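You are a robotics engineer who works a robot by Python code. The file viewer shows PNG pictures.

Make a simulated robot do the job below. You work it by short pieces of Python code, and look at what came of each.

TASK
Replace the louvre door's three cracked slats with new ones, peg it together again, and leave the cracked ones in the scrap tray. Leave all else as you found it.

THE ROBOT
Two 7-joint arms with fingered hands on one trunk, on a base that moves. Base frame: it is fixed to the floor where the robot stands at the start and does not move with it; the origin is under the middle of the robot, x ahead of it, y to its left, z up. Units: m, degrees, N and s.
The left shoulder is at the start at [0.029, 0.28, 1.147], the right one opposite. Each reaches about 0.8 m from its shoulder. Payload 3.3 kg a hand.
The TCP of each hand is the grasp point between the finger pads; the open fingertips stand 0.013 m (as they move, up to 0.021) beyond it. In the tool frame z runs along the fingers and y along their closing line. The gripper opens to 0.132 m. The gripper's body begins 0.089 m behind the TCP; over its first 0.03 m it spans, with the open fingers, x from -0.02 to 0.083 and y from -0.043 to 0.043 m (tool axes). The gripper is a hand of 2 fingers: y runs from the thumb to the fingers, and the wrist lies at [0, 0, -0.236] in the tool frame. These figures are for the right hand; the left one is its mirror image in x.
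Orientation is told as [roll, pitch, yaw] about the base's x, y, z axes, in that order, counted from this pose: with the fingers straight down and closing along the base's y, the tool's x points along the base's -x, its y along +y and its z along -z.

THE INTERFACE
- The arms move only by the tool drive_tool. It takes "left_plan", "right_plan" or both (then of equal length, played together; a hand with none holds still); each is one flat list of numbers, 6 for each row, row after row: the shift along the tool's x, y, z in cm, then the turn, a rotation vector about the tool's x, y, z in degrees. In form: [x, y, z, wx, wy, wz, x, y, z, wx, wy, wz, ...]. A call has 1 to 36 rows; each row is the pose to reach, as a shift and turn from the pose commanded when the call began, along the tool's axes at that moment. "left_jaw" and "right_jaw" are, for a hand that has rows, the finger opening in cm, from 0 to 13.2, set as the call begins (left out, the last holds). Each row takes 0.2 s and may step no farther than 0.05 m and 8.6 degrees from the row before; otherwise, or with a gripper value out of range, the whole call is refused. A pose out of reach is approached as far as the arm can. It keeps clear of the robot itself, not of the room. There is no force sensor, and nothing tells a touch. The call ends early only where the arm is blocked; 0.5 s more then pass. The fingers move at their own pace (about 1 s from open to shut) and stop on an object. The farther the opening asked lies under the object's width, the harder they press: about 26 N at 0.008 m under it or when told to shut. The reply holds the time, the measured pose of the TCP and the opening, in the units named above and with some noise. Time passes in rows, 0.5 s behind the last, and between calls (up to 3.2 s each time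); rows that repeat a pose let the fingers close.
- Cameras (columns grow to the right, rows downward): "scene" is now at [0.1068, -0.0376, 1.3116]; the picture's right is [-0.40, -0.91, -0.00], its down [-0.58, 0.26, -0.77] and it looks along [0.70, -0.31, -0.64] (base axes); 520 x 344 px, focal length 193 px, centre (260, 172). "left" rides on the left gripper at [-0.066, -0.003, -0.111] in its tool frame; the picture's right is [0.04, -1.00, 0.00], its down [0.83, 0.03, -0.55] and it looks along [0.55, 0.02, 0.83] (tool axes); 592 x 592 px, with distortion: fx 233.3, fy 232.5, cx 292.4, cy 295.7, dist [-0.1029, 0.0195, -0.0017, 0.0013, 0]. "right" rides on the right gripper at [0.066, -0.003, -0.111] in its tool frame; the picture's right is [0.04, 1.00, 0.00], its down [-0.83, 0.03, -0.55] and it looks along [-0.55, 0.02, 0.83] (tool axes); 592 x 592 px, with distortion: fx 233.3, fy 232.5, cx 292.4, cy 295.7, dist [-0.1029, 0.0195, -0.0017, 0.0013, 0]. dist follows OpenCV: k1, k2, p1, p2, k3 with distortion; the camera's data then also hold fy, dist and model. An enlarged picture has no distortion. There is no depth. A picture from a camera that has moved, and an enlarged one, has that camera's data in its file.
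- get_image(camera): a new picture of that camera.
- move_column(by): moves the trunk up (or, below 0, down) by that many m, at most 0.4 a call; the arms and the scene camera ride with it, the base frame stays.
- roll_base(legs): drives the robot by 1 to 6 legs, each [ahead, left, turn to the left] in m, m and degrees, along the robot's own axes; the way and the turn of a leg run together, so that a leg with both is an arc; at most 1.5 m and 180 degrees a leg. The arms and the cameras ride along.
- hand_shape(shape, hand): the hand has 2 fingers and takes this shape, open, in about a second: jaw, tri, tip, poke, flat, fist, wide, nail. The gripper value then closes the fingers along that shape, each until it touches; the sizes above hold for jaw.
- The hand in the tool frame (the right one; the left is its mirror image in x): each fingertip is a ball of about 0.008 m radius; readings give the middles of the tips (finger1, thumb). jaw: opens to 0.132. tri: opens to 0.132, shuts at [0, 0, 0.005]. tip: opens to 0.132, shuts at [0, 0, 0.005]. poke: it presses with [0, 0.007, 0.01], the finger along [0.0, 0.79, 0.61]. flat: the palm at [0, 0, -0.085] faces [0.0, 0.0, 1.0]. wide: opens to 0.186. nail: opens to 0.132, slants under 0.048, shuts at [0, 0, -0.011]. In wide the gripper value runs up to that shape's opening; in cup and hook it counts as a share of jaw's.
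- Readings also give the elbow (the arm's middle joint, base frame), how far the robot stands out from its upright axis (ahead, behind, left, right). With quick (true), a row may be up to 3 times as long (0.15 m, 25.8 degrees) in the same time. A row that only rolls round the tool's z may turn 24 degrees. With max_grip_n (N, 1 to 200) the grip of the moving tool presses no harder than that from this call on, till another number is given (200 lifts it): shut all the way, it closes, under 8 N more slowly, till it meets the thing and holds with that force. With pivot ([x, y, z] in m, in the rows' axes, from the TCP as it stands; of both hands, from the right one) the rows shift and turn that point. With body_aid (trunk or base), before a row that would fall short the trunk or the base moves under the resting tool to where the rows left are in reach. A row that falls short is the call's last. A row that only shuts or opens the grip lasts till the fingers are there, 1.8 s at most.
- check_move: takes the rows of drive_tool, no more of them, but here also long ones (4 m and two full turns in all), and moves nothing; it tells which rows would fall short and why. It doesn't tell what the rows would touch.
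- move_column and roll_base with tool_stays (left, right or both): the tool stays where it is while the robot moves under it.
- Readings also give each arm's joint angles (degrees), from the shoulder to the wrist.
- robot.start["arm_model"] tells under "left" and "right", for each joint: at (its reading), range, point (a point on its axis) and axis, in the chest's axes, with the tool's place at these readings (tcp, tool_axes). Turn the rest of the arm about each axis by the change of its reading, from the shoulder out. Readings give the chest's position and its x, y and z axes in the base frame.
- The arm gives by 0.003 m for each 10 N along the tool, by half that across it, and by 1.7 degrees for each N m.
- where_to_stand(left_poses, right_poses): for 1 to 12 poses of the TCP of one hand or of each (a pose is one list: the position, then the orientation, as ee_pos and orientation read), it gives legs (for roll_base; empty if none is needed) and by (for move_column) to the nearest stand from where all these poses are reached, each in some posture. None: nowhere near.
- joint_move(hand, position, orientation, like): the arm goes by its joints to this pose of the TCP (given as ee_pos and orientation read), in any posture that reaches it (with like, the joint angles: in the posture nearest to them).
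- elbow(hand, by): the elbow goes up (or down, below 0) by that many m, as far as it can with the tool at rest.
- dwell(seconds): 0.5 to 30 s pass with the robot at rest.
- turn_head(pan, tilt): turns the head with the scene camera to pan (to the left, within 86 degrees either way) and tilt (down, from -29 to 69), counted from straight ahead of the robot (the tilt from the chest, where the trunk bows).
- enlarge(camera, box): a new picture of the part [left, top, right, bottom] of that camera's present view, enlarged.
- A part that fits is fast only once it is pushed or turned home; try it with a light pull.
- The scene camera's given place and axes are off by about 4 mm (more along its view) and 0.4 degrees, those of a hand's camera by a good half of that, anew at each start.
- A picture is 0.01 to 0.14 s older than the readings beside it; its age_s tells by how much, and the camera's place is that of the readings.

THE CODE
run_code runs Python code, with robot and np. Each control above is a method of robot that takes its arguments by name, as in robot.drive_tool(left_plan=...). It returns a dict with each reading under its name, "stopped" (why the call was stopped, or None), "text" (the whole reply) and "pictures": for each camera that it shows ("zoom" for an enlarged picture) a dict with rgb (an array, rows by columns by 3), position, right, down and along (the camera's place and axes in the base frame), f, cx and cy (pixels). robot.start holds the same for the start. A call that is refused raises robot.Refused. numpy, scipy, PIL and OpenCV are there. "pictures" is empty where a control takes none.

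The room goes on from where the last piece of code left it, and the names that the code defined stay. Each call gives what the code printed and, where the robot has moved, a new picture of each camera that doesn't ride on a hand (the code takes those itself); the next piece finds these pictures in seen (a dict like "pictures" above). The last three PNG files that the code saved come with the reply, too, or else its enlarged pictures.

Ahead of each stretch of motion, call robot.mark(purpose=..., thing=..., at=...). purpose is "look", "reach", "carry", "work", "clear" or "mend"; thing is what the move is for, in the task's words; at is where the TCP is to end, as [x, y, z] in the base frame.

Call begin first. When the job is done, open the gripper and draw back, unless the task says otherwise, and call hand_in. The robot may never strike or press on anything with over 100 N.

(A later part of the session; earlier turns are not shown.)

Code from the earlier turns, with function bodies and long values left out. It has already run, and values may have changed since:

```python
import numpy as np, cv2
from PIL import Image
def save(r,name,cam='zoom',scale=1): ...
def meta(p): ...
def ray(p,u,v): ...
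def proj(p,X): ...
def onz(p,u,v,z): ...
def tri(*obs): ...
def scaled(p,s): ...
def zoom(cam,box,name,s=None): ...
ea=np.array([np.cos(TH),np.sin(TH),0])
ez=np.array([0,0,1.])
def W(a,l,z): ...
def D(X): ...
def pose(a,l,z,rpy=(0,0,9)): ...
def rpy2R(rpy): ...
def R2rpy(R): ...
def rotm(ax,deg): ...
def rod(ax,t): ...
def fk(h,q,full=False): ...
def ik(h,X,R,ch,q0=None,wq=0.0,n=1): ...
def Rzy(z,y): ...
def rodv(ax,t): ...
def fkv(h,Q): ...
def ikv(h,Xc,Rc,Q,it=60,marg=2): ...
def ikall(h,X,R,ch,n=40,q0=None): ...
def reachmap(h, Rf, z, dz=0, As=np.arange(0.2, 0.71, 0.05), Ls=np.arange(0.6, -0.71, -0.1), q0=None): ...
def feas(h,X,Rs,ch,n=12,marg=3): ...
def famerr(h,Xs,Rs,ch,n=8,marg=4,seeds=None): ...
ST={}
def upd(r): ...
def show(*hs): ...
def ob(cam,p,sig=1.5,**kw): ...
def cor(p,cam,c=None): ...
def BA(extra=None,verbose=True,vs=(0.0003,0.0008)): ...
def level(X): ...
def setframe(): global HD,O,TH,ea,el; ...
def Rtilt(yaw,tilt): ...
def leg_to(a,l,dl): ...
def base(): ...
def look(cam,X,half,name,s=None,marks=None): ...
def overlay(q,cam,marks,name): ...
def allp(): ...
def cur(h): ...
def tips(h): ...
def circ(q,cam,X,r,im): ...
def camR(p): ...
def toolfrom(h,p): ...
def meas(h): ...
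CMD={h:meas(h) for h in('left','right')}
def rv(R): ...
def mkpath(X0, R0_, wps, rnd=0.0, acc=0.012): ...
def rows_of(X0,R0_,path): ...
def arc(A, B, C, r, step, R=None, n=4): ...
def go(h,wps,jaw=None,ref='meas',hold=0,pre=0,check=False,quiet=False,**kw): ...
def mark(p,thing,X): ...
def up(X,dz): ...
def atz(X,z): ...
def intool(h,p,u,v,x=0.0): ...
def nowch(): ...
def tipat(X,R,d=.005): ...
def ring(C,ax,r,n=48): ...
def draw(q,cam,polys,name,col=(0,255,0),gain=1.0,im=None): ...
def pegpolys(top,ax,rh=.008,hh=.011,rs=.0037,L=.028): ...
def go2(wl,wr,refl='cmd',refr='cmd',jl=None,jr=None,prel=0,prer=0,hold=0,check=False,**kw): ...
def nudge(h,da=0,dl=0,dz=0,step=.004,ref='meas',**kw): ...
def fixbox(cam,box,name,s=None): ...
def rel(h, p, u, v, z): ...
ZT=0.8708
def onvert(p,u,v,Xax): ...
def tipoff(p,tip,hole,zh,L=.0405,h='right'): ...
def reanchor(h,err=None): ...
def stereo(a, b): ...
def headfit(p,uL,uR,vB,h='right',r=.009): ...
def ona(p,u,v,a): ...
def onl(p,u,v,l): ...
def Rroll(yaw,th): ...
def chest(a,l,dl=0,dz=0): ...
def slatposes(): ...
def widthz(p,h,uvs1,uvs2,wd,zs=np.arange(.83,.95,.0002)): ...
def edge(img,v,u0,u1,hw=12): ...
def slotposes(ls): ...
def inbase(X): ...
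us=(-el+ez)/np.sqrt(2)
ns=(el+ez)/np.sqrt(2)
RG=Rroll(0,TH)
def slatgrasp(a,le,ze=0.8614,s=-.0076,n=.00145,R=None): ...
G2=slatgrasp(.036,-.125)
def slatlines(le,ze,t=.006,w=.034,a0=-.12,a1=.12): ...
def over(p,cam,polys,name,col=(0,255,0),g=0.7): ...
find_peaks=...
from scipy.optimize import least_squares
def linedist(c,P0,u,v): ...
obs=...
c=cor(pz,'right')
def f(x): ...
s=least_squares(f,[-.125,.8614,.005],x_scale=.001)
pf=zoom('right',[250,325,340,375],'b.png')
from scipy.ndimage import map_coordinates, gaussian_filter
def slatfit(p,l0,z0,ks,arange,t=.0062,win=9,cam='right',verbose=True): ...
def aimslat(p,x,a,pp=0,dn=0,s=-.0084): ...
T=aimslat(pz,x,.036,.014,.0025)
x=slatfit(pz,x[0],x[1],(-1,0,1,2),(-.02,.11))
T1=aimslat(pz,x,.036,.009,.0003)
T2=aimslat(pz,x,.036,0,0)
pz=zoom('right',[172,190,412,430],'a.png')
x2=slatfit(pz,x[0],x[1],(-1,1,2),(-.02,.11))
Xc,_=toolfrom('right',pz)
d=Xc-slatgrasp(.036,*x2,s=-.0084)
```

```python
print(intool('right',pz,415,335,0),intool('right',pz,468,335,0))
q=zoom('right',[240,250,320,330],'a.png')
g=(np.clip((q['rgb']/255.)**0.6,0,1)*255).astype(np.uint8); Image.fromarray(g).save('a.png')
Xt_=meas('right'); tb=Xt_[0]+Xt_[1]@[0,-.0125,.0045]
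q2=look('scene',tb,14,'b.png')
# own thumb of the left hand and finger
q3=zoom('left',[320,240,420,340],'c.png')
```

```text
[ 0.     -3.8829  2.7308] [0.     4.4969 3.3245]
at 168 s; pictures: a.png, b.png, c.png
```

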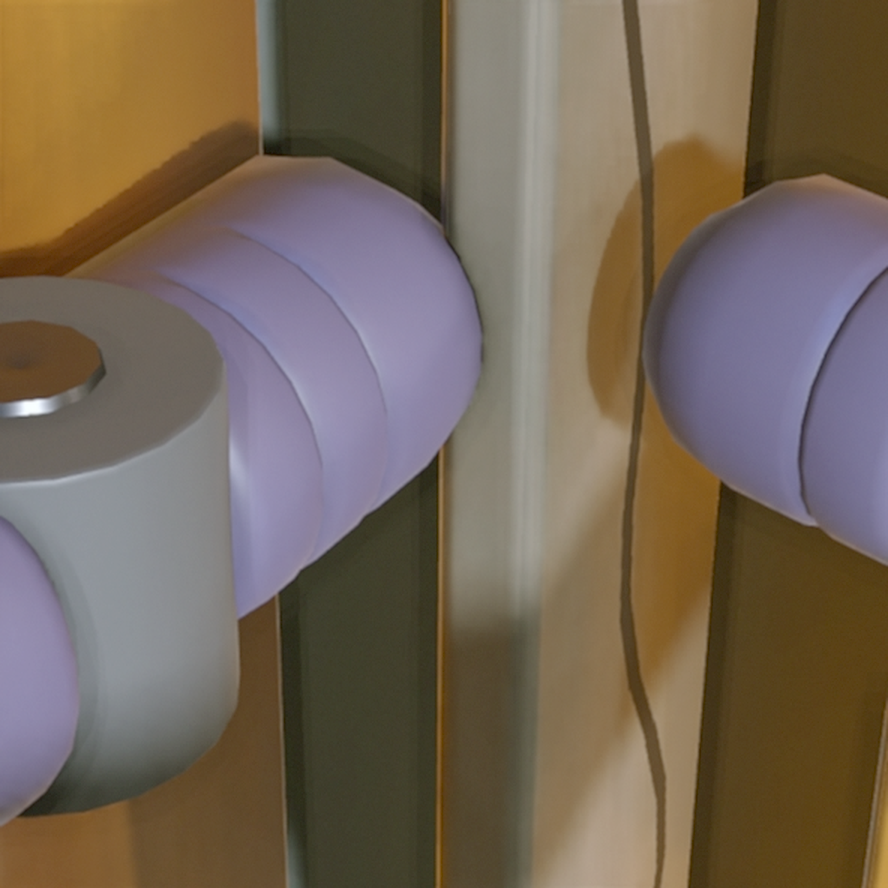

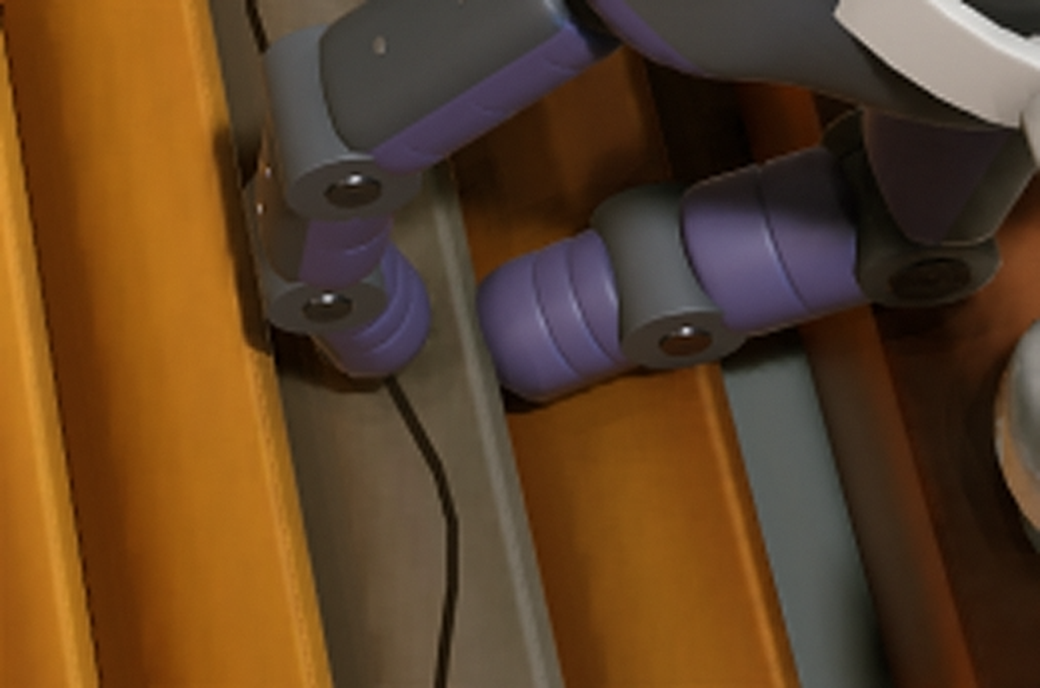

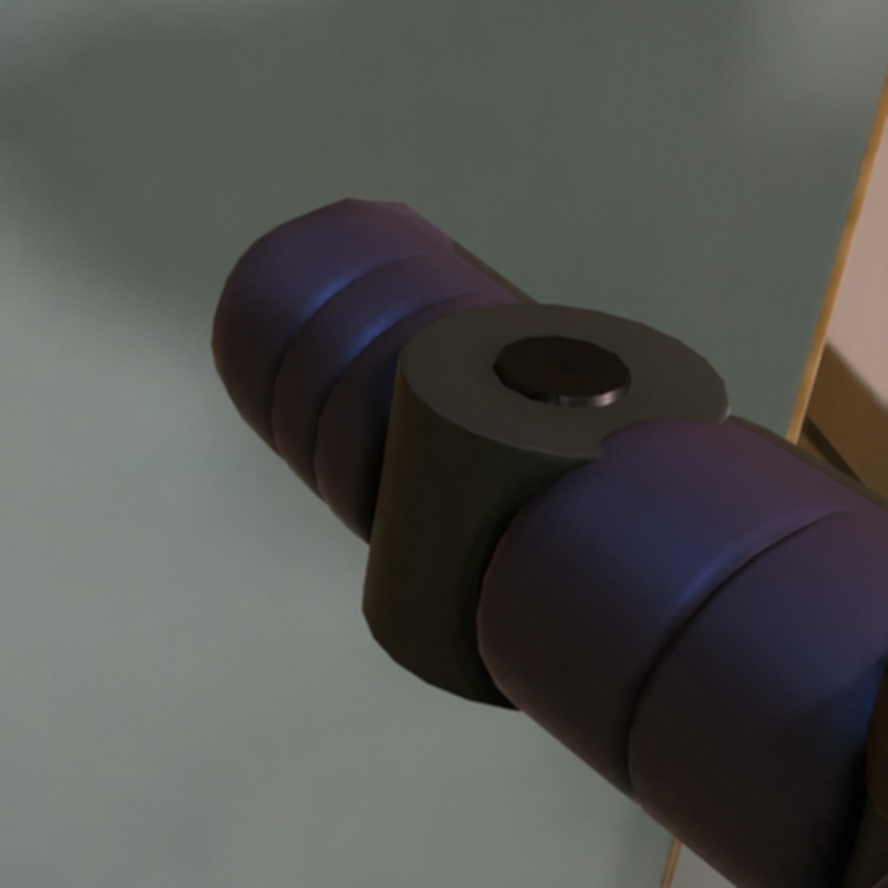

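```python
c=cor(pf,'right'); 
pts={'tooth1 tip upper':(137,479),'tooth1 tip top':(150,482),'tooth1 top right':(360,424),'chamfer start':(393,355),'wall up low':(330,178),'wall up mid':(240,322),'lower wall low':(300,232),
     'tooth2 tip':(470,380),'tooth2 top right':(676,331),'tooth2 chamfer':(698,274),'tooth2 low':(608,130),'t2 lower wall':(598,152)}
for k,(u,v) in pts.items():
    o,d=ray(c,u,v); X=o+d*((W(.111,0,0)-o)@ea)/(d@ea); E=W(.111,-.1282,.8609); print(k,(D(X)*1e3).round(1),'s,n',round((X-E)@us*1e3,1),round((X-E)@ns*1e3,1))
for k,(u,v) in {'t1 back tip':(148,570),'t1 back right':(358,508),'t2 back tip':(480,470),'slat2 end lo':(401,438),'slat2 end up':(455,454)}.items():
    print(k,(D(onz(c,u,v,.8635))*1e3).round(1))
for k,(u,v) in {'slat1 bottom':(287,200),'slat1 bottom b':(288,20),'slat2 bottom':(580,150),'slat2 bottom b':(590,10)}.items():
    o,d=ray(c,u,v); E=W(0,-.1282-(.03 if 'slat1' in k else 0),.8609)+.003*ns; X=o+d*((E-o)@ns)/(d@ns); print(k,(D(X)*1e3).round(1),(X-E)@us*1e3)
```

```text
tooth1 tip upper [ 111.  -155.5  864.6] s,n 21.9 -16.7
tooth1 tip top [ 111.  -154.6  865.3] s,n 21.8 -15.6
tooth1 top right [ 111.  -136.5  865.6] s,n 9.2 -2.6
chamfer start [ 111.  -130.9  859.3] s,n 0.8 -3.1
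wall up low [ 111.  -127.5  835.7] s,n -18.4 -17.3
wall up mid [ 111.  -141.8  850.7] s,n 2.4 -16.8
lower wall low [ 111.  -132.8  841.7] s,n -10.3 -16.8
tooth2 tip [ 111.  -125.9  864.4] s,n 0.9 4.1
tooth2 top right [ 111.  -106.6  865.6] s,n -12.0 18.5
tooth2 chamfer [ 111.  -101.2  859.9] s,n -19.8 18.3
tooth2 low [111.  -99.5 838.7] s,n -36.0 4.6
t2 lower wall [ 111.  -101.9  841.3] s,n -32.4 4.7
t1 back tip [ 123.5 -154.6  863.5]
t1 back right [ 123.8 -135.6  863.5]
t2 back tip [ 123.7 -123.9  863.5]
slat2 end lo [ 116.6 -131.8  863.5]
slat2 end up [ 120.7 -126.5  863.5]
slat1 bottom [ 107.8 -133.6  840.6] -31.737416835834782
slat1 bottom b [  87.4 -133.6  840.6] -31.735833227148465
slat2 bottom [ 111.2 -103.3  840.2] -32.22629785842883
slat2 bottom b [  93.5 -104.3  841.2] -30.867408070274717
at 168 s; pictures: none, as the robot has not moved
```

```python
TB=np.array([0,-.0125,.0045])
Xc,Rc=CMD['right']; Bc=Xc+Rc@TB
B1=Bc+.0047*us+.0015*ns
R12=Rroll(0,12)
w=[(B1-Rroll(0,th)@TB,Rroll(0,th),.003,3) for th in (21,18,15,12)]
r=go('right',w,ref='cmd',hold=1)
def slatstate(name='a.png',le=-.1275,ze=.8605,ks=(-1,1,2),ar=(-.02,.11)):
    global pz,xf
    pz=zoom('right',[172,190,412,430],name)
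    xf=slatfit(pz,le,ze,ks,ar)
    Xc,Rc=toolfrom('right',pz); E=W(0,*xf)
    for n,t in zip(('finger','thumb'),ST['right_fingertips']):
        b=Xc+Rc@np.array(t)-E; print(n,'s,n',round(b@us*1e3,1),round(b@ns*1e3,1),t)
    over(pz,'right',sum([slatlines(xf[0]+.03*k,xf[1],t=.0062,a0=ar[0]) for k in (-1,0,1,2)],[]),name)
slatstate()
p2=look('scene',G2,20,'b.png')
```

```text
right at [ 0.0347 -0.1243  0.8632] err mm [-1.3 -0.3  3.2] deg [ 0.21 -0.11 -0.35] grip 0.008 q [  69   52 -110  111  -46  -22   71] t 169.9
fit [-0.1286  0.8616] n [(-1, 20), (1, 22), (2, 18)] med 0.4
finger s,n -11.8 11.4 [0.0001, 0.0115, 0.0045]
thumb s,n 1.6 -9.6 [0.0001, -0.0134, 0.0046]
at 170 s; pictures: scene, a.png, b.png
```

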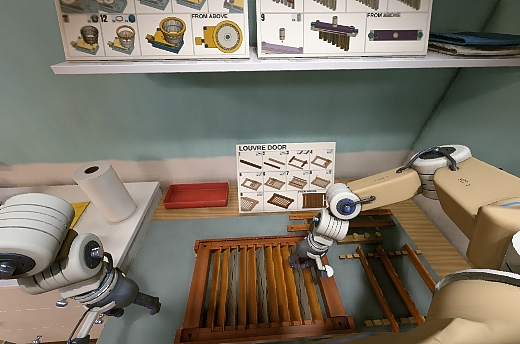

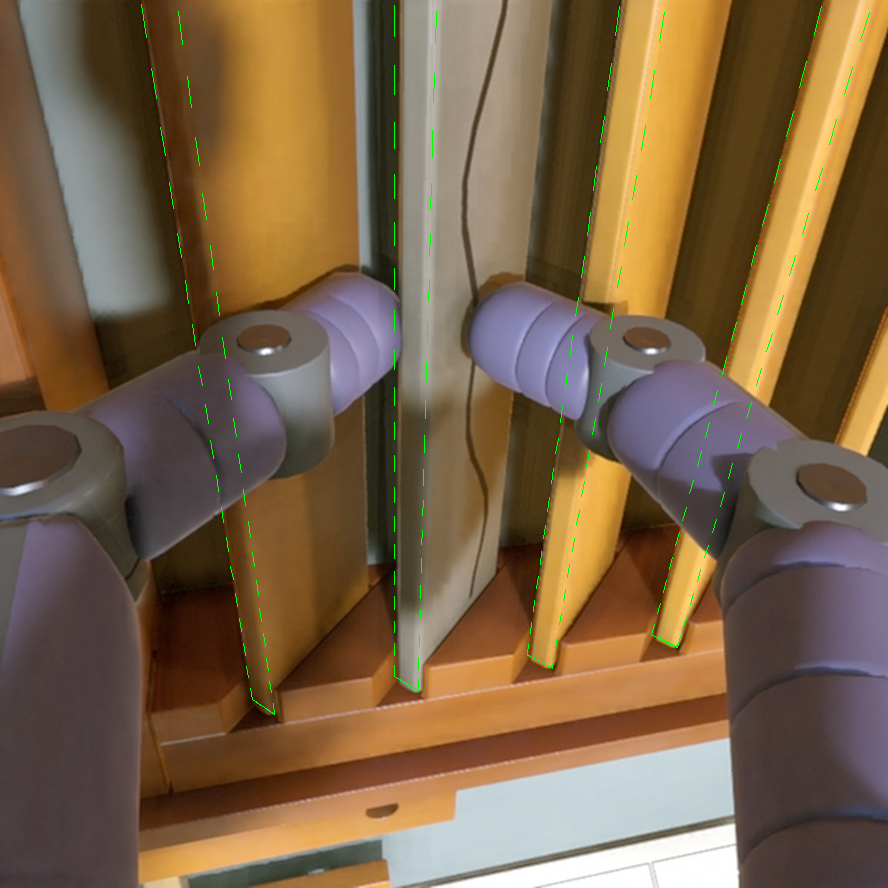

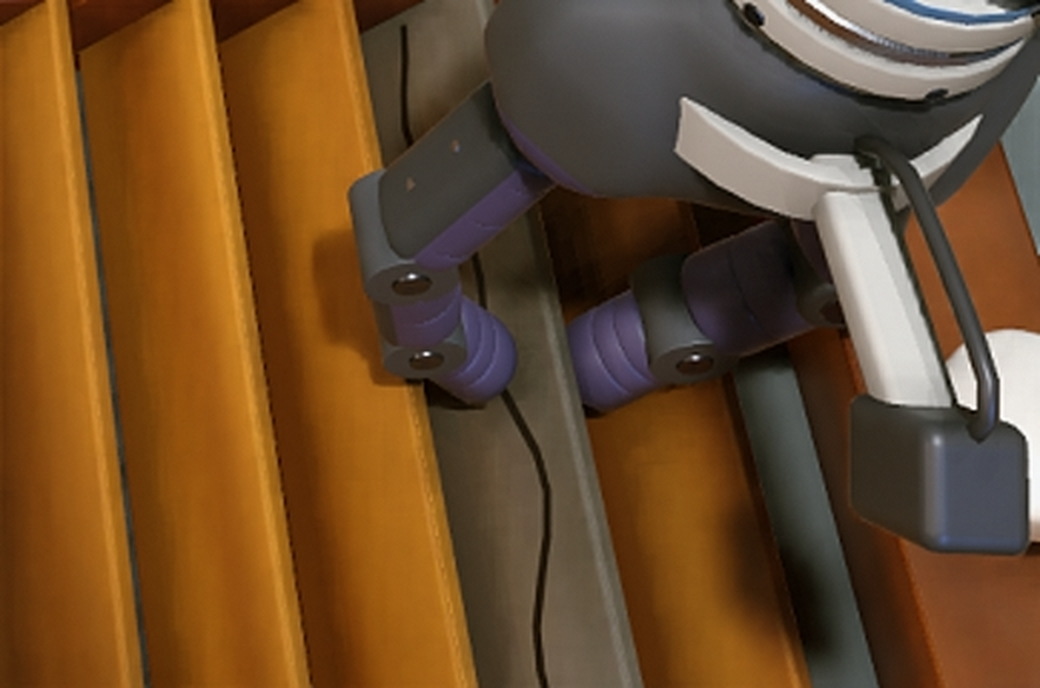

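```python
r=go('right',[],jaw=0,ref='cmd',hold=1,max_grip_n=9)
slatstate('c.png')
S0_=CMD['right'][0].copy()
mark('work','cracked slat',S0_+.04*us+.03*ez)
w=[(S0_+p_*us+n_*ns,R12,.004) for p_,n_ in ((.002,.0012),(.010,.002),(.018,.003))]
r=go('right',w,ref='cmd',hold=1)
slatstate('a.png')
p2=look('scene',W(0,-.125,.86),50,'b.png')
```

```text
right at [ 0.0346 -0.1233  0.8624] err mm [-1.4  0.7  2.3] deg [ 0.33 -0.08 -0.3 ] grip 0.0062 q [  69   52 -110  111  -46  -22   71] t 170.7
fit [-0.1282  0.8608] n [(-1, 18), (1, 23), (2, 18)] med 0.42
finger s,n -9.7 9.5 [0.0005, 0.0082, 0.0035]
thumb s,n 0.9 -8.7 [-0.0003, -0.0129, 0.0044]
right at [ 0.0345 -0.1365  0.8769] err mm [-1.5 -1.8  2. ] deg [ 0.39  0.06 -0.23] grip 0.0054 q [  71   55 -109  114  -48  -21   71] t 172.2
fit [-0.1284  0.8605] n [(-1, 19), (1, 19), (2, 18)] med 0.42
finger s,n 9.7 9.3 [0.0001, 0.007, 0.0046]
thumb s,n 20.6 -7.3 [-0.0003, -0.0129, 0.0044]
at 172 s; pictures: scene, c.png, a.png, b.png
```

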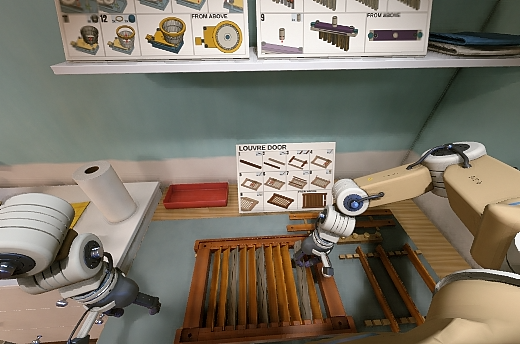

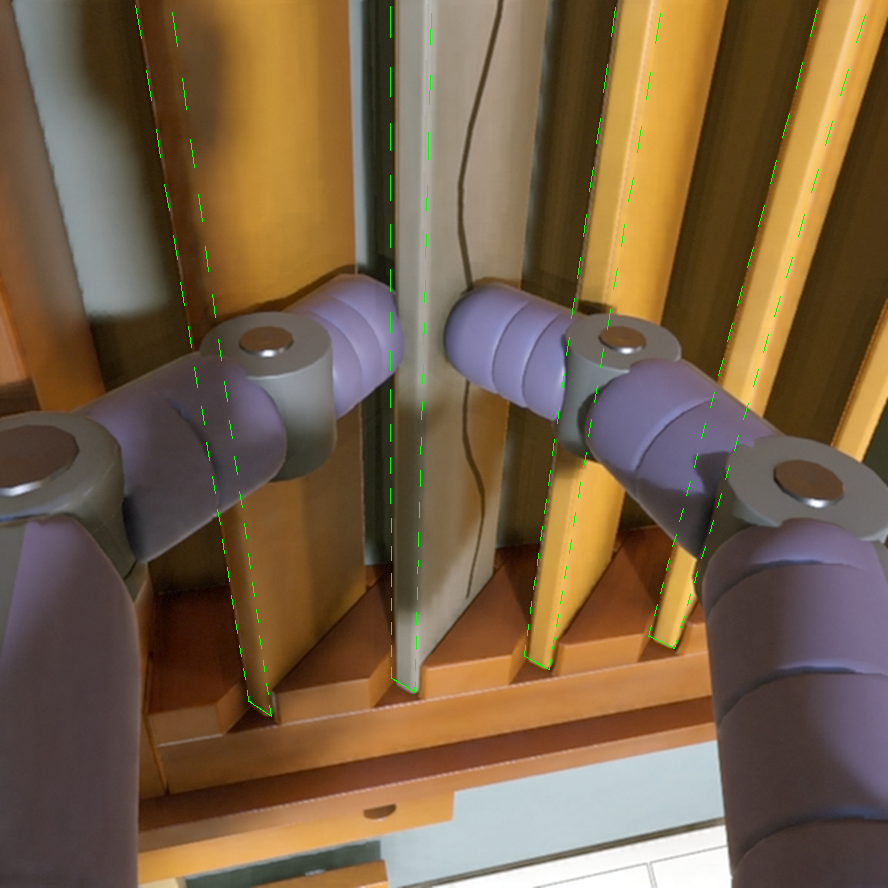

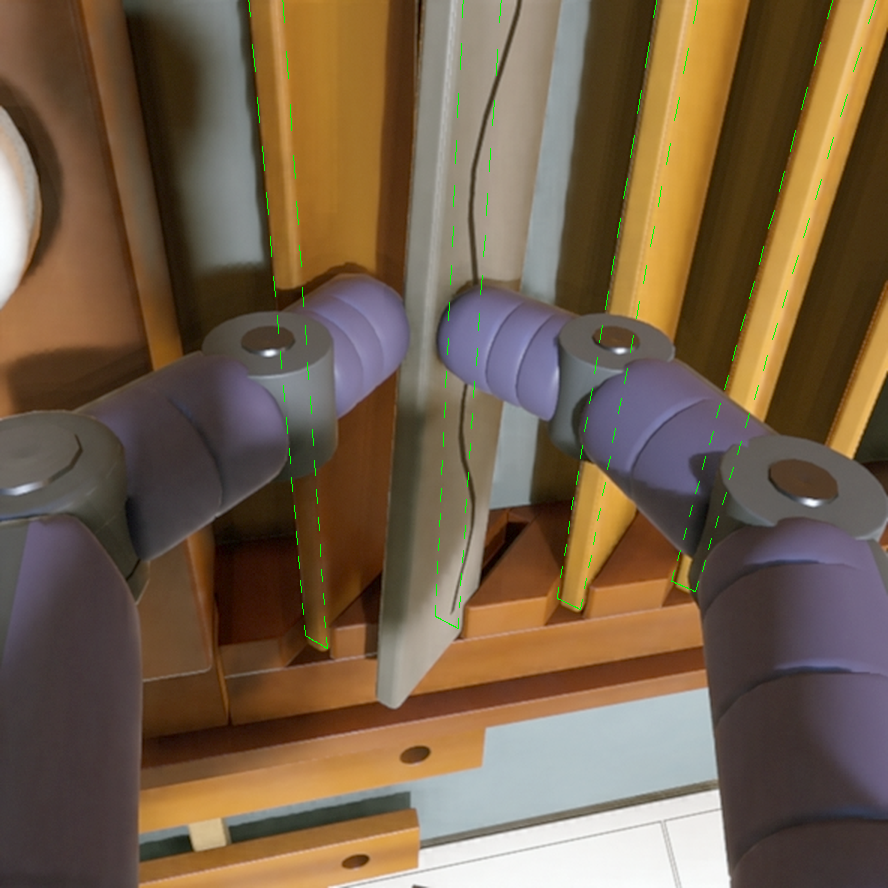

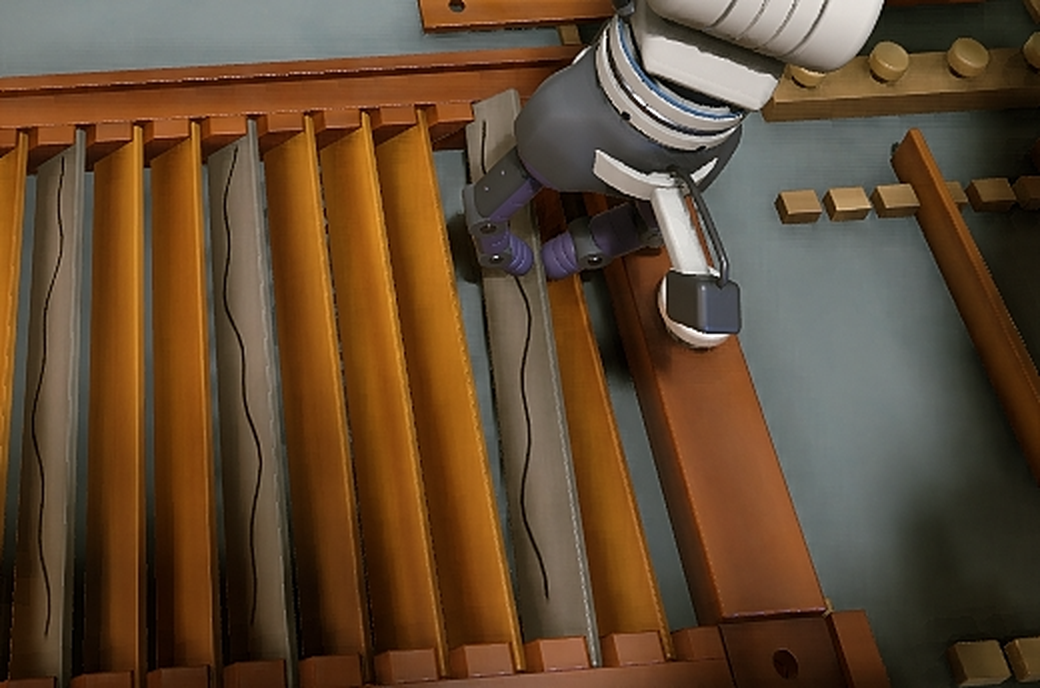

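```python
pn=look('scene',W(-.115,-.12,.86),20,'c.png')
mark('mend','cracked slat',W(0,-.124,.862))
r=go('right',[],jaw=1.05,ref='cmd',hold=2,max_grip_n=200)
slatstate('a.png')
p2=look('scene',W(0,-.125,.86),50,'b.png')
```

```text
right at [ 0.0354 -0.1338  0.8782] err mm [-0.6  0.9  3.3] deg [ 0.21 -0.18 -0.22] grip 0.0108 q [  71   55 -109  114  -48  -21   71] t 173.5
fit [-0.1265  0.8609] n [(-1, 18), (1, 19), (2, 18)] med 0.48
finger s,n 7.6 13.3 [-0.0006, 0.0105, 0.0048]
thumb s,n 21.3 -8.2 [-0.0003, -0.015, 0.0049]
at 174 s; pictures: scene, c.png, a.png, b.png
```

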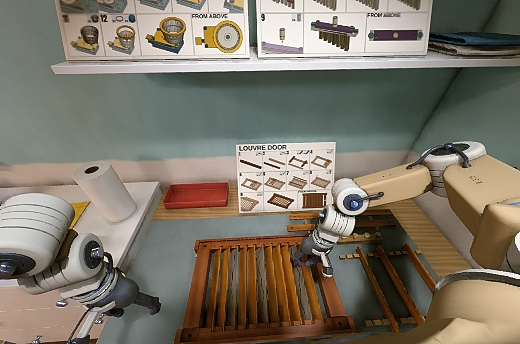

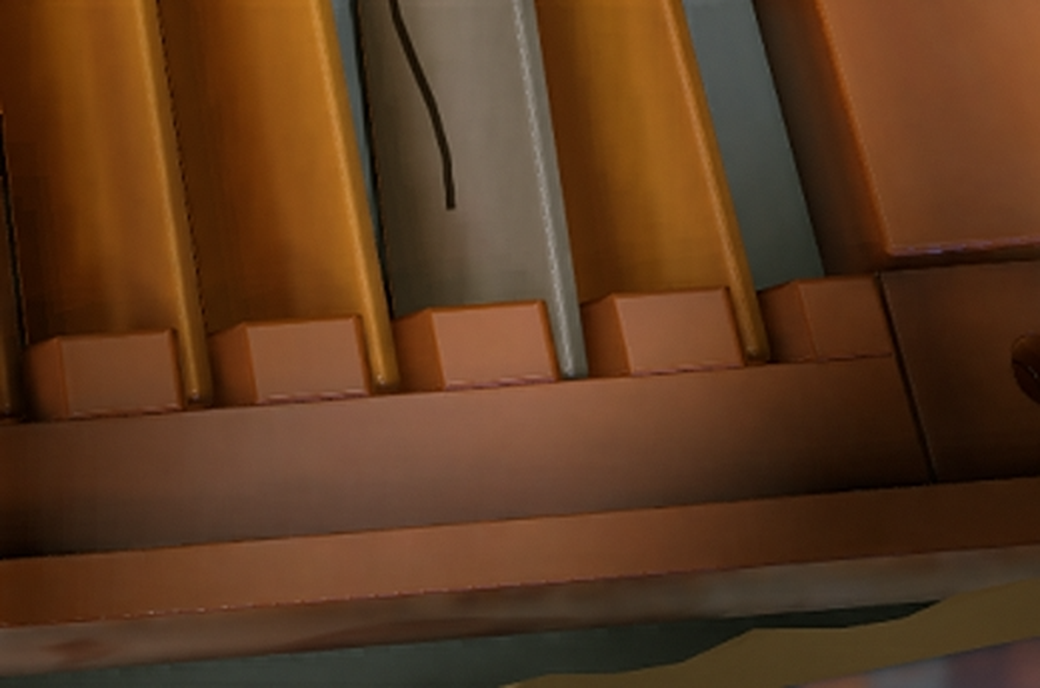

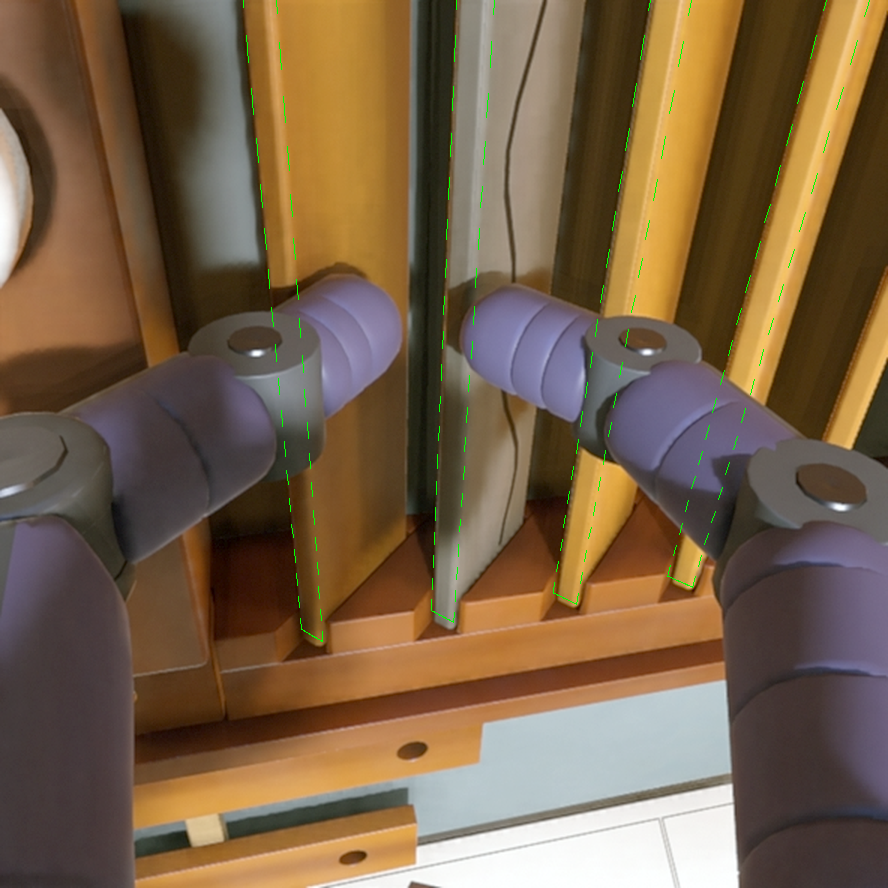

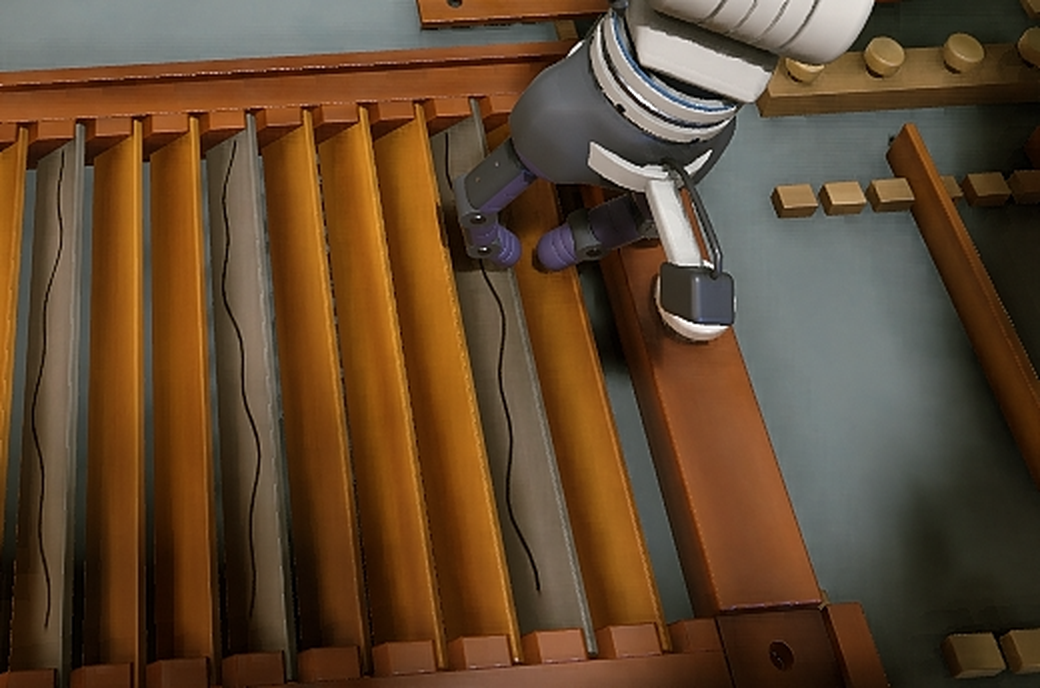

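```python
q=zoom('right',[90,130,290,330],'a.png')
thP=intool('right',pz,0,450,.0125); print(thP)
q2=look('left',W(0,-.2,.89),20,'b.png')
```

```text
[ 12.5    -43.906  -44.3457]
at 174 s; pictures: a.png, b.png
```

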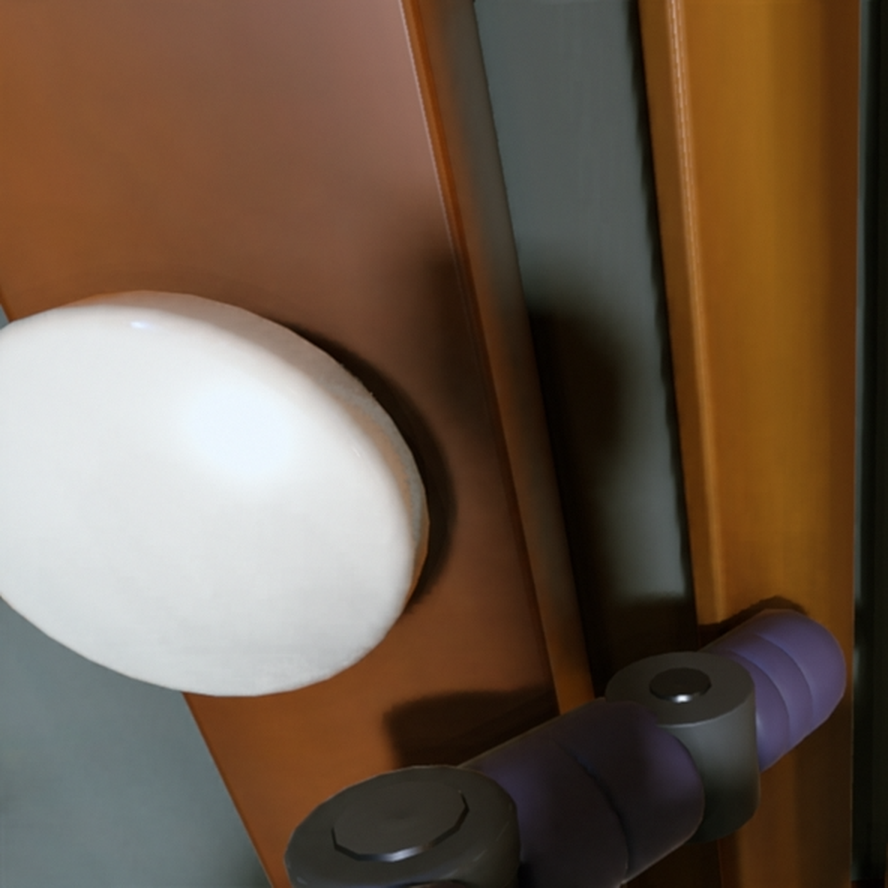

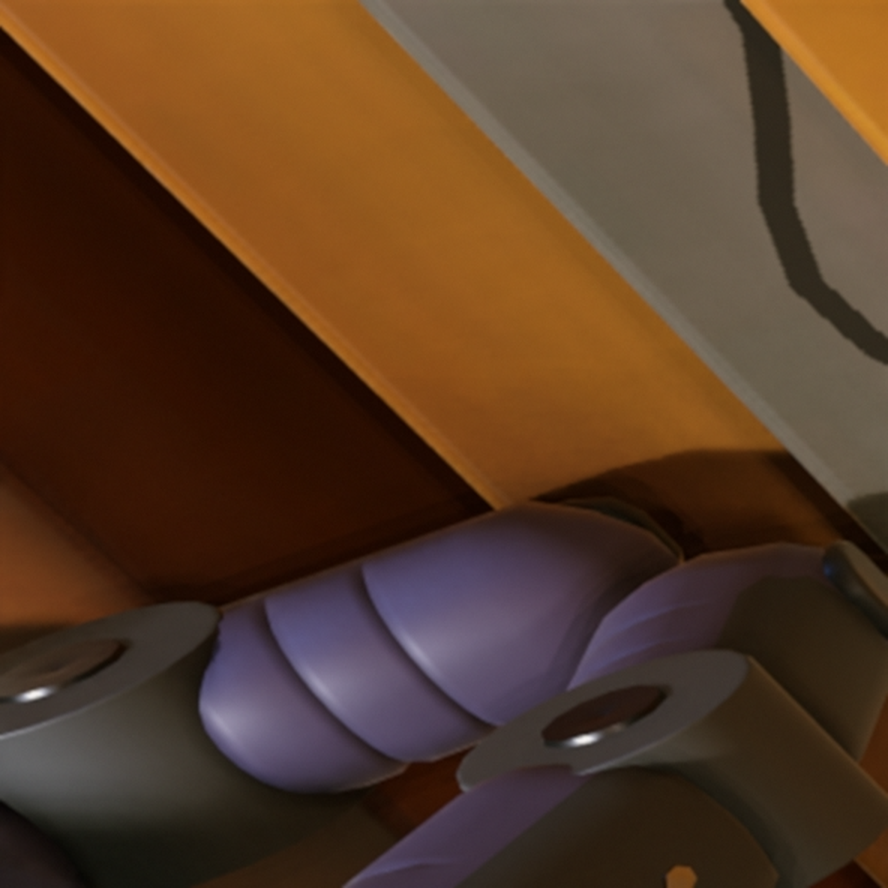

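```python
c=cor(q,'right'); xq=slatfit(q,-.1275,.8605,(-1,),(-.03,.03),verbose=True)
for uv in [(413,520),(428,530),(240,696),(130,310),(330,680),(60,660),(330,385)]:
    print(uv,[(D(onz(c,*uv,z))*1e3).round(1)[:2] for z in (.897,.888)])
print('rail',D(onz(c,402,0,ZT)),D(onz(c,548,660,ZT)),D(onz(c,275,886,ZT)))
print(intool('right',q,400,816,.0125),intool('right',q,286,860,.012),intool('right',q,519,830,.012), D(toolfrom('right',q)[0]))
```

```text
fit [-0.1404 -1.3537] n [(-1, 15)] med 0.06
(413, 520) [array([   2.1, -182.5]), array([   5.4, -185. ])]
(428, 530) [array([   3.1, -181.4]), array([   6.5, -183.9])]
(240, 696) [array([  18.8, -201.7]), array([  23.9, -206.3])]
(130, 310) [array([ -15.1, -198.2]), array([ -13.6, -202.4])]
(330, 680) [array([  17.7, -193.6]), array([  22.7, -197.3])]
(60, 660) [array([  13.8, -214.6]), array([  18.4, -220.5])]
(330, 385) [array([  -9.6, -186. ]), array([  -7.5, -188.9])]
rail [-0.0365 -0.1794  0.8708] [ 0.0313 -0.1782  0.8708] [ 0.0648 -0.2208  0.8708]
[ 12.5    -42.7455 -45.423 ] [ 12.     -49.6835 -50.9035] [ 12.     -32.3124 -46.208 ] [ 0.0354 -0.1338  0.8782]
at 174 s; pictures: none, as the robot has not moved
```

```python
def Rsl(th,ph): return Rroll(0,th)@rotm([0,1,0],ph)
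RF=Rsl(12,28); print('tool z . ea',RF[:,2]@ea)
if RF[:,2]@ea>0: RF=Rsl(12,-28); print('flipped',RF[:,2]@ea)
TB=np.array([0,-.0127,.0046])
def thumbpose(x,a,s,n,R): return W(a,x[0],x[1])+s*us+n*ns-R@TB
def aimthumb(p,x,a,s,n,R):
    Xc,Rc=toolfrom('right',p); off=CMD['right'][0]-Xc; off-=ea*(off@ea)
    return thumbpose(x,a,s,n,R)+off
T0=aimthumb(pz,xf,.015,.020,-.006,RF); T1=aimthumb(pz,xf,.0015,.013,-.0075,RF)
w=[(T0,RF,.01,6),(T1,RF,.006)]
r=go('right',w,ref='cmd',check=True)
```

```text
tool z . ea -0.4694715627858908
10 every row is in reach
right fingertips at the last pose, as now bent (base frame): [[0.728, -0.354, 0.868], [0.731, -0.379, 0.862]]
at 174 s; pictures: scene
```

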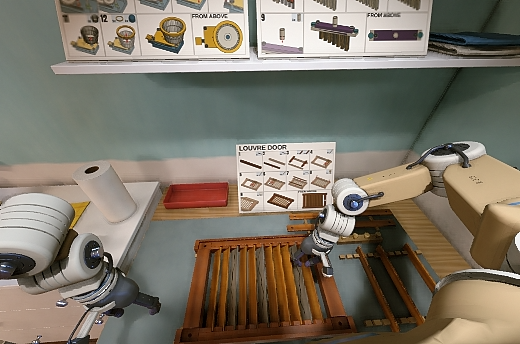

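```python
TB=np.array([0,-.0148,.0048])
T0=aimthumb(pz,xf,.015,.021,-.006,RF); T1=aimthumb(pz,xf,.0015,.013,-.0075,RF)
r=go('right',[(T0,RF,.01,6),(T1,RF,.006)],ref='cmd',hold=2)
slatstate('a.png',ar=(-.06,.06))
pfull=scaled(robot.get_image(camera='right')['pictures']['right'],1.5); Image.fromarray(pfull['rgb']).save('c.png')
p2=look('scene',W(0,-.14,.87),35,'b.png')
```

```text
right at [ 0.0013 -0.1262  0.8702] err mm [-2.4  2.1  1.4] deg [ 0.05 -0.02 -0.47] grip 0.0108 q [  71   43 -108   87  -60   17   61] t 176.2
fit [-0.1276  0.8593] n [(-1, 13), (1, 23), (2, 21)] med 0.37
finger s,n -3.9 17.1 [0.0004, 0.0128, 0.0051]
thumb s,n 10.1 -5.6 [-0.0003, -0.0138, 0.0054]
at 176 s; pictures: scene, a.png, c.png, b.png
```

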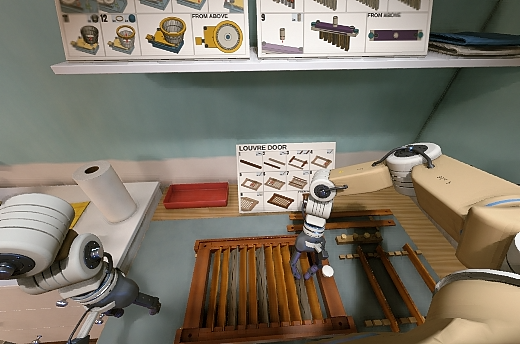

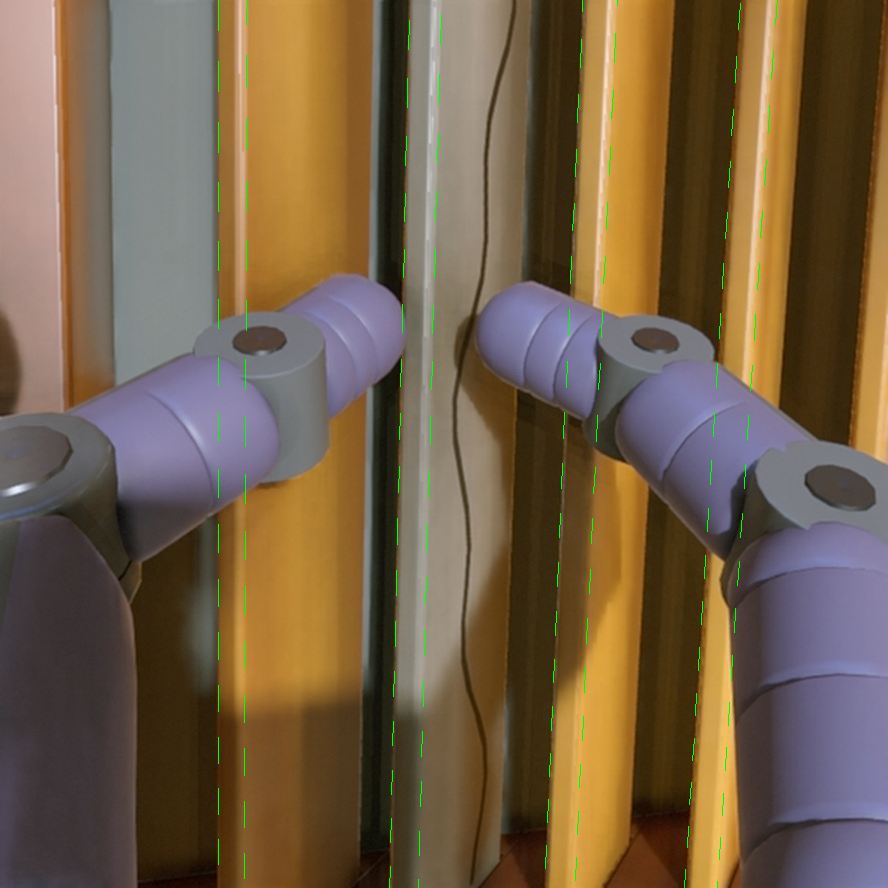

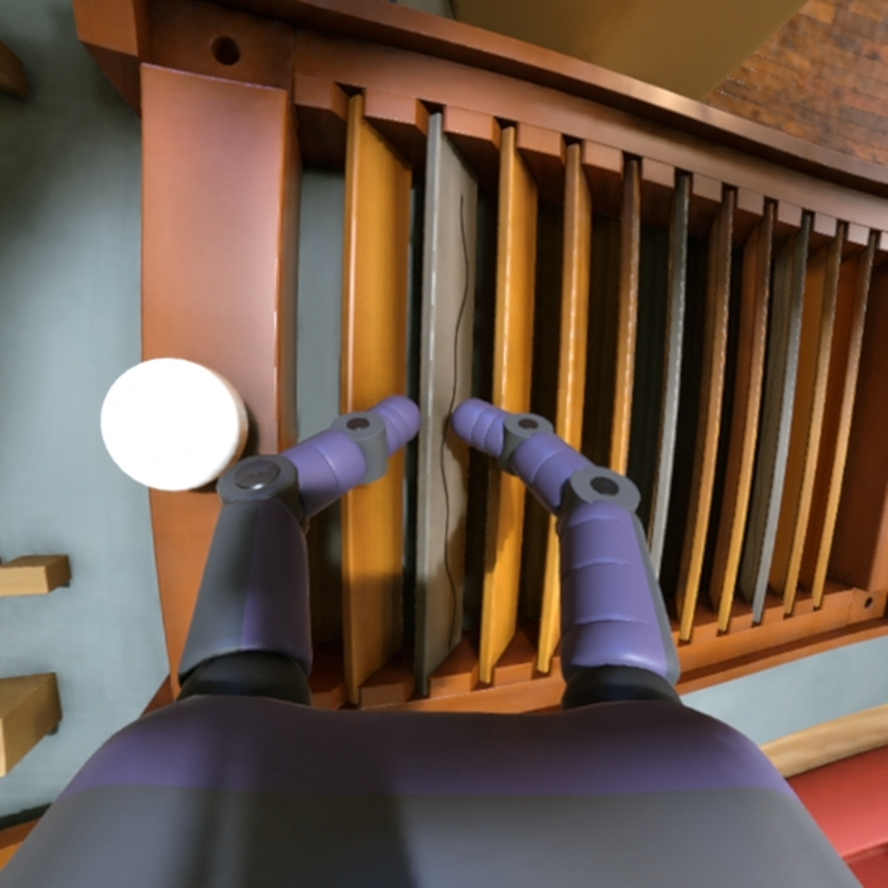

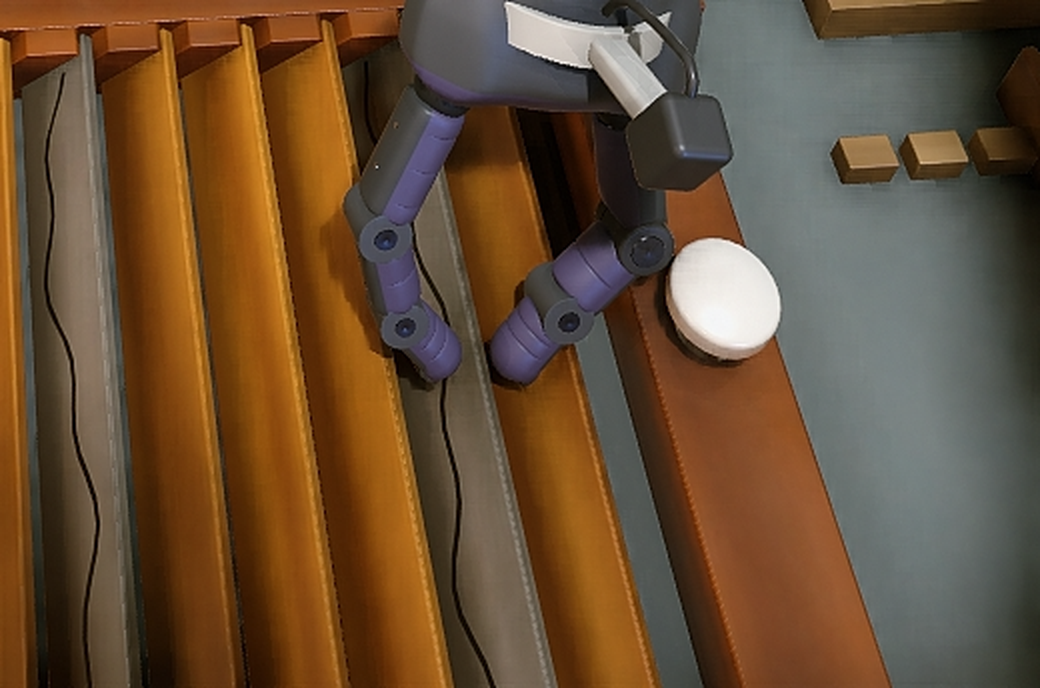

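```python
c=cor(pfull,'right'); Xc,Rc=toolfrom('right',pfull)
an=D(onz(c,435,113,xf[1]))[0]; af=D(onz(c,422,696,xf[1]))[0]; at=D(Xc+Rc@[0,0,.005])[0]; print(an,af,(an+af)/2,at)
TB=np.array([0,-.0138,.005])
def thumbmove(s,n,da=0):
    Xc,Rc=toolfrom('right',pz); b=Xc+Rc@TB-W(0,*xf)
    return CMD['right'][0]+(s-b@us)*us+(n-b@ns)*ns+da*ea
da=(an+af)/2-at
T1=thumbmove(.008,-.009,da); T2=thumbmove(.0003,-.0095,da)
r=go('right',[(T1,RF,.003),(T2,RF,.003)],ref='cmd',hold=1)
slatstate('a.png',ar=(-.06,.06))
p2=look('scene',W(0,-.14,.87),25,'b.png')
```

```text
-0.11903349650380302 0.12342408752769667 0.002195295511946825 -0.0010125002791490987
right at [ 0.0052 -0.1236  0.8624] err mm [-1.8  0.4  3.8] deg [-0.1   0.04 -0.45] grip 0.0112 q [  70   41 -109   83  -59   18   60] t 177.5
fit [-0.1283  0.8614] n [(-1, 0), (1, 22), (2, 18)] med 0.05
finger s,n -13.2 12.4 [0.0004, 0.0128, 0.0051]
thumb s,n 0.8 -10.3 [-0.0003, -0.0138, 0.0054]
at 177 s; pictures: scene, a.png, b.png
```

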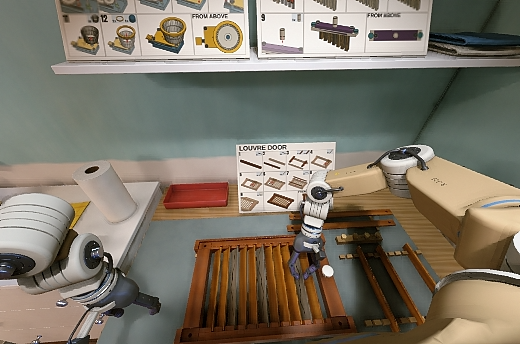

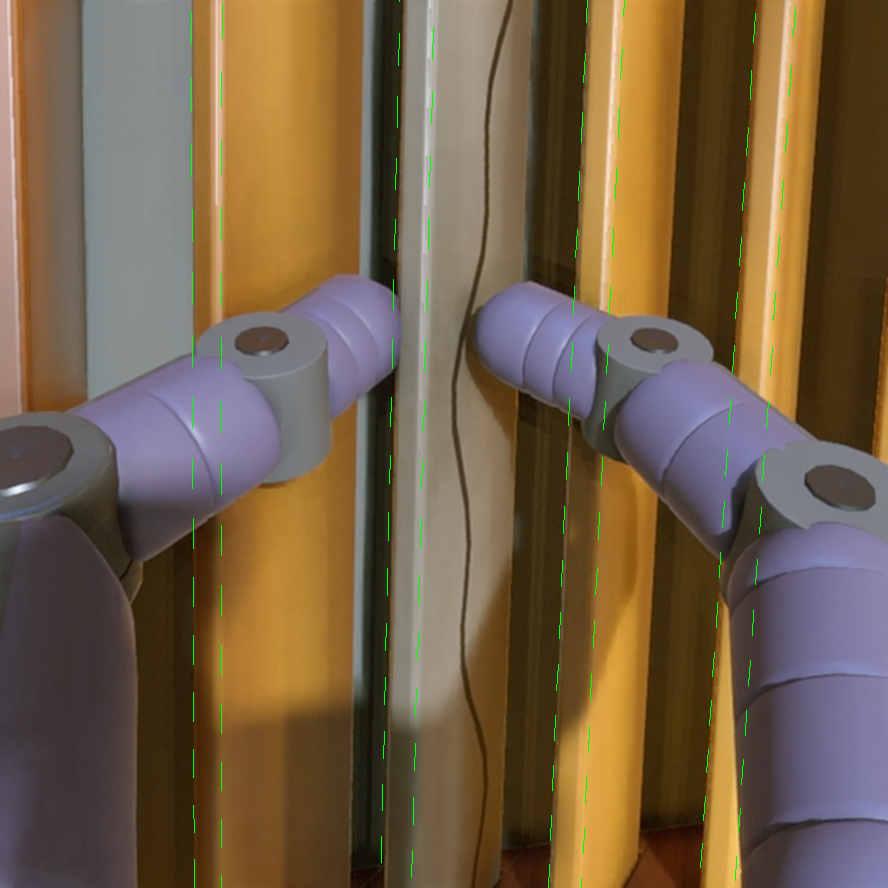

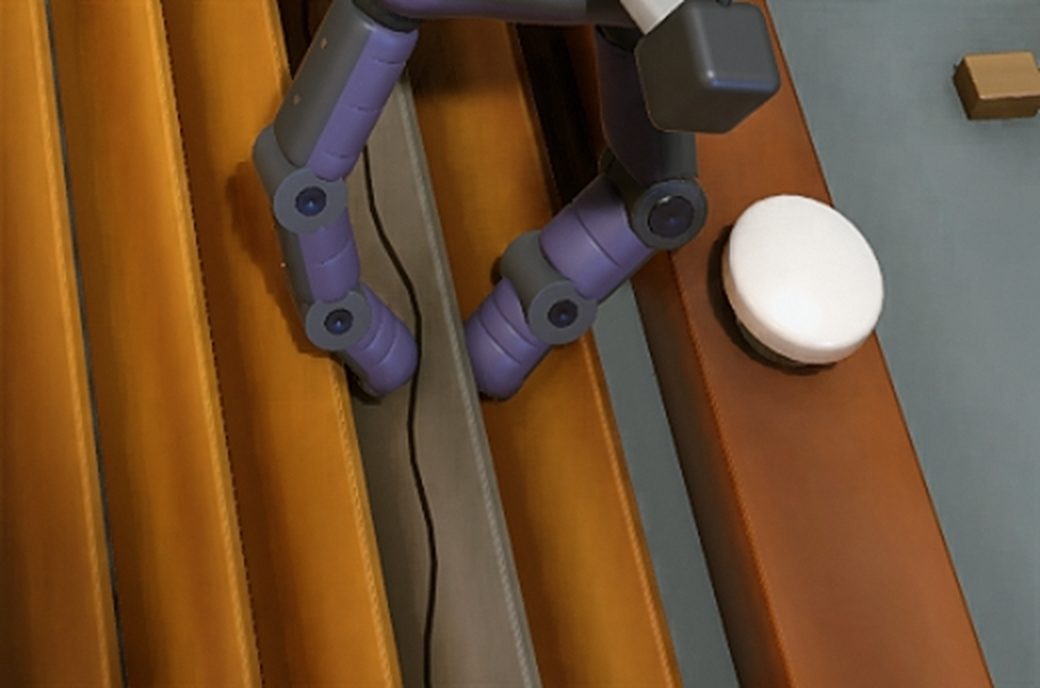

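```python
r=go('right',[],jaw=0,ref='cmd',hold=1,max_grip_n=11)
print(ST['right_fingertips'])
S0_=CMD['right'][0].copy()
mark('work','cracked slat',S0_+.04*us+.03*ez)
w=[(S0_+p_*us+n_*ns,RF,.004) for p_,n_ in ((.002,.0008),(.010,.0012),(.020,.002))]
r=go('right',w,ref='cmd',hold=1)
slatstate('a.png',ar=(-.06,.06))
pfull=scaled(robot.get_image(camera='right')['pictures']['right'],1.5); Image.fromarray(pfull['rgb']).save('c.png')
p2=look('scene',W(0,-.125,.86),50,'b.png')
```

```text
right at [ 0.0059 -0.121   0.861 ] err mm [-1.1  3.   2.5] deg [ 0.02 -0.16 -0.47] grip 0.0079 q [  70   40 -109   83  -59   18   60] t 178.4
[[0.0004, 0.0094, 0.0052], [-0.0003, -0.0131, 0.0045]]
right at [ 0.0043 -0.1347  0.8761] err mm [-2.7  2.1  2. ] deg [ 0.49  0.13 -0.49] grip 0.0065 q [  71   44 -108   87  -60   18   59] t 179.9
fit [-0.1267  0.8612] n [(-1, 19), (1, 21), (2, 18)] med 0.1
finger s,n 7.4 10.4 [0.0004, 0.0094, 0.0052]
thumb s,n 19.4 -8.2 [0.0, -0.0128, 0.0048]
at 180 s; pictures: scene, a.png, c.png, b.png
```

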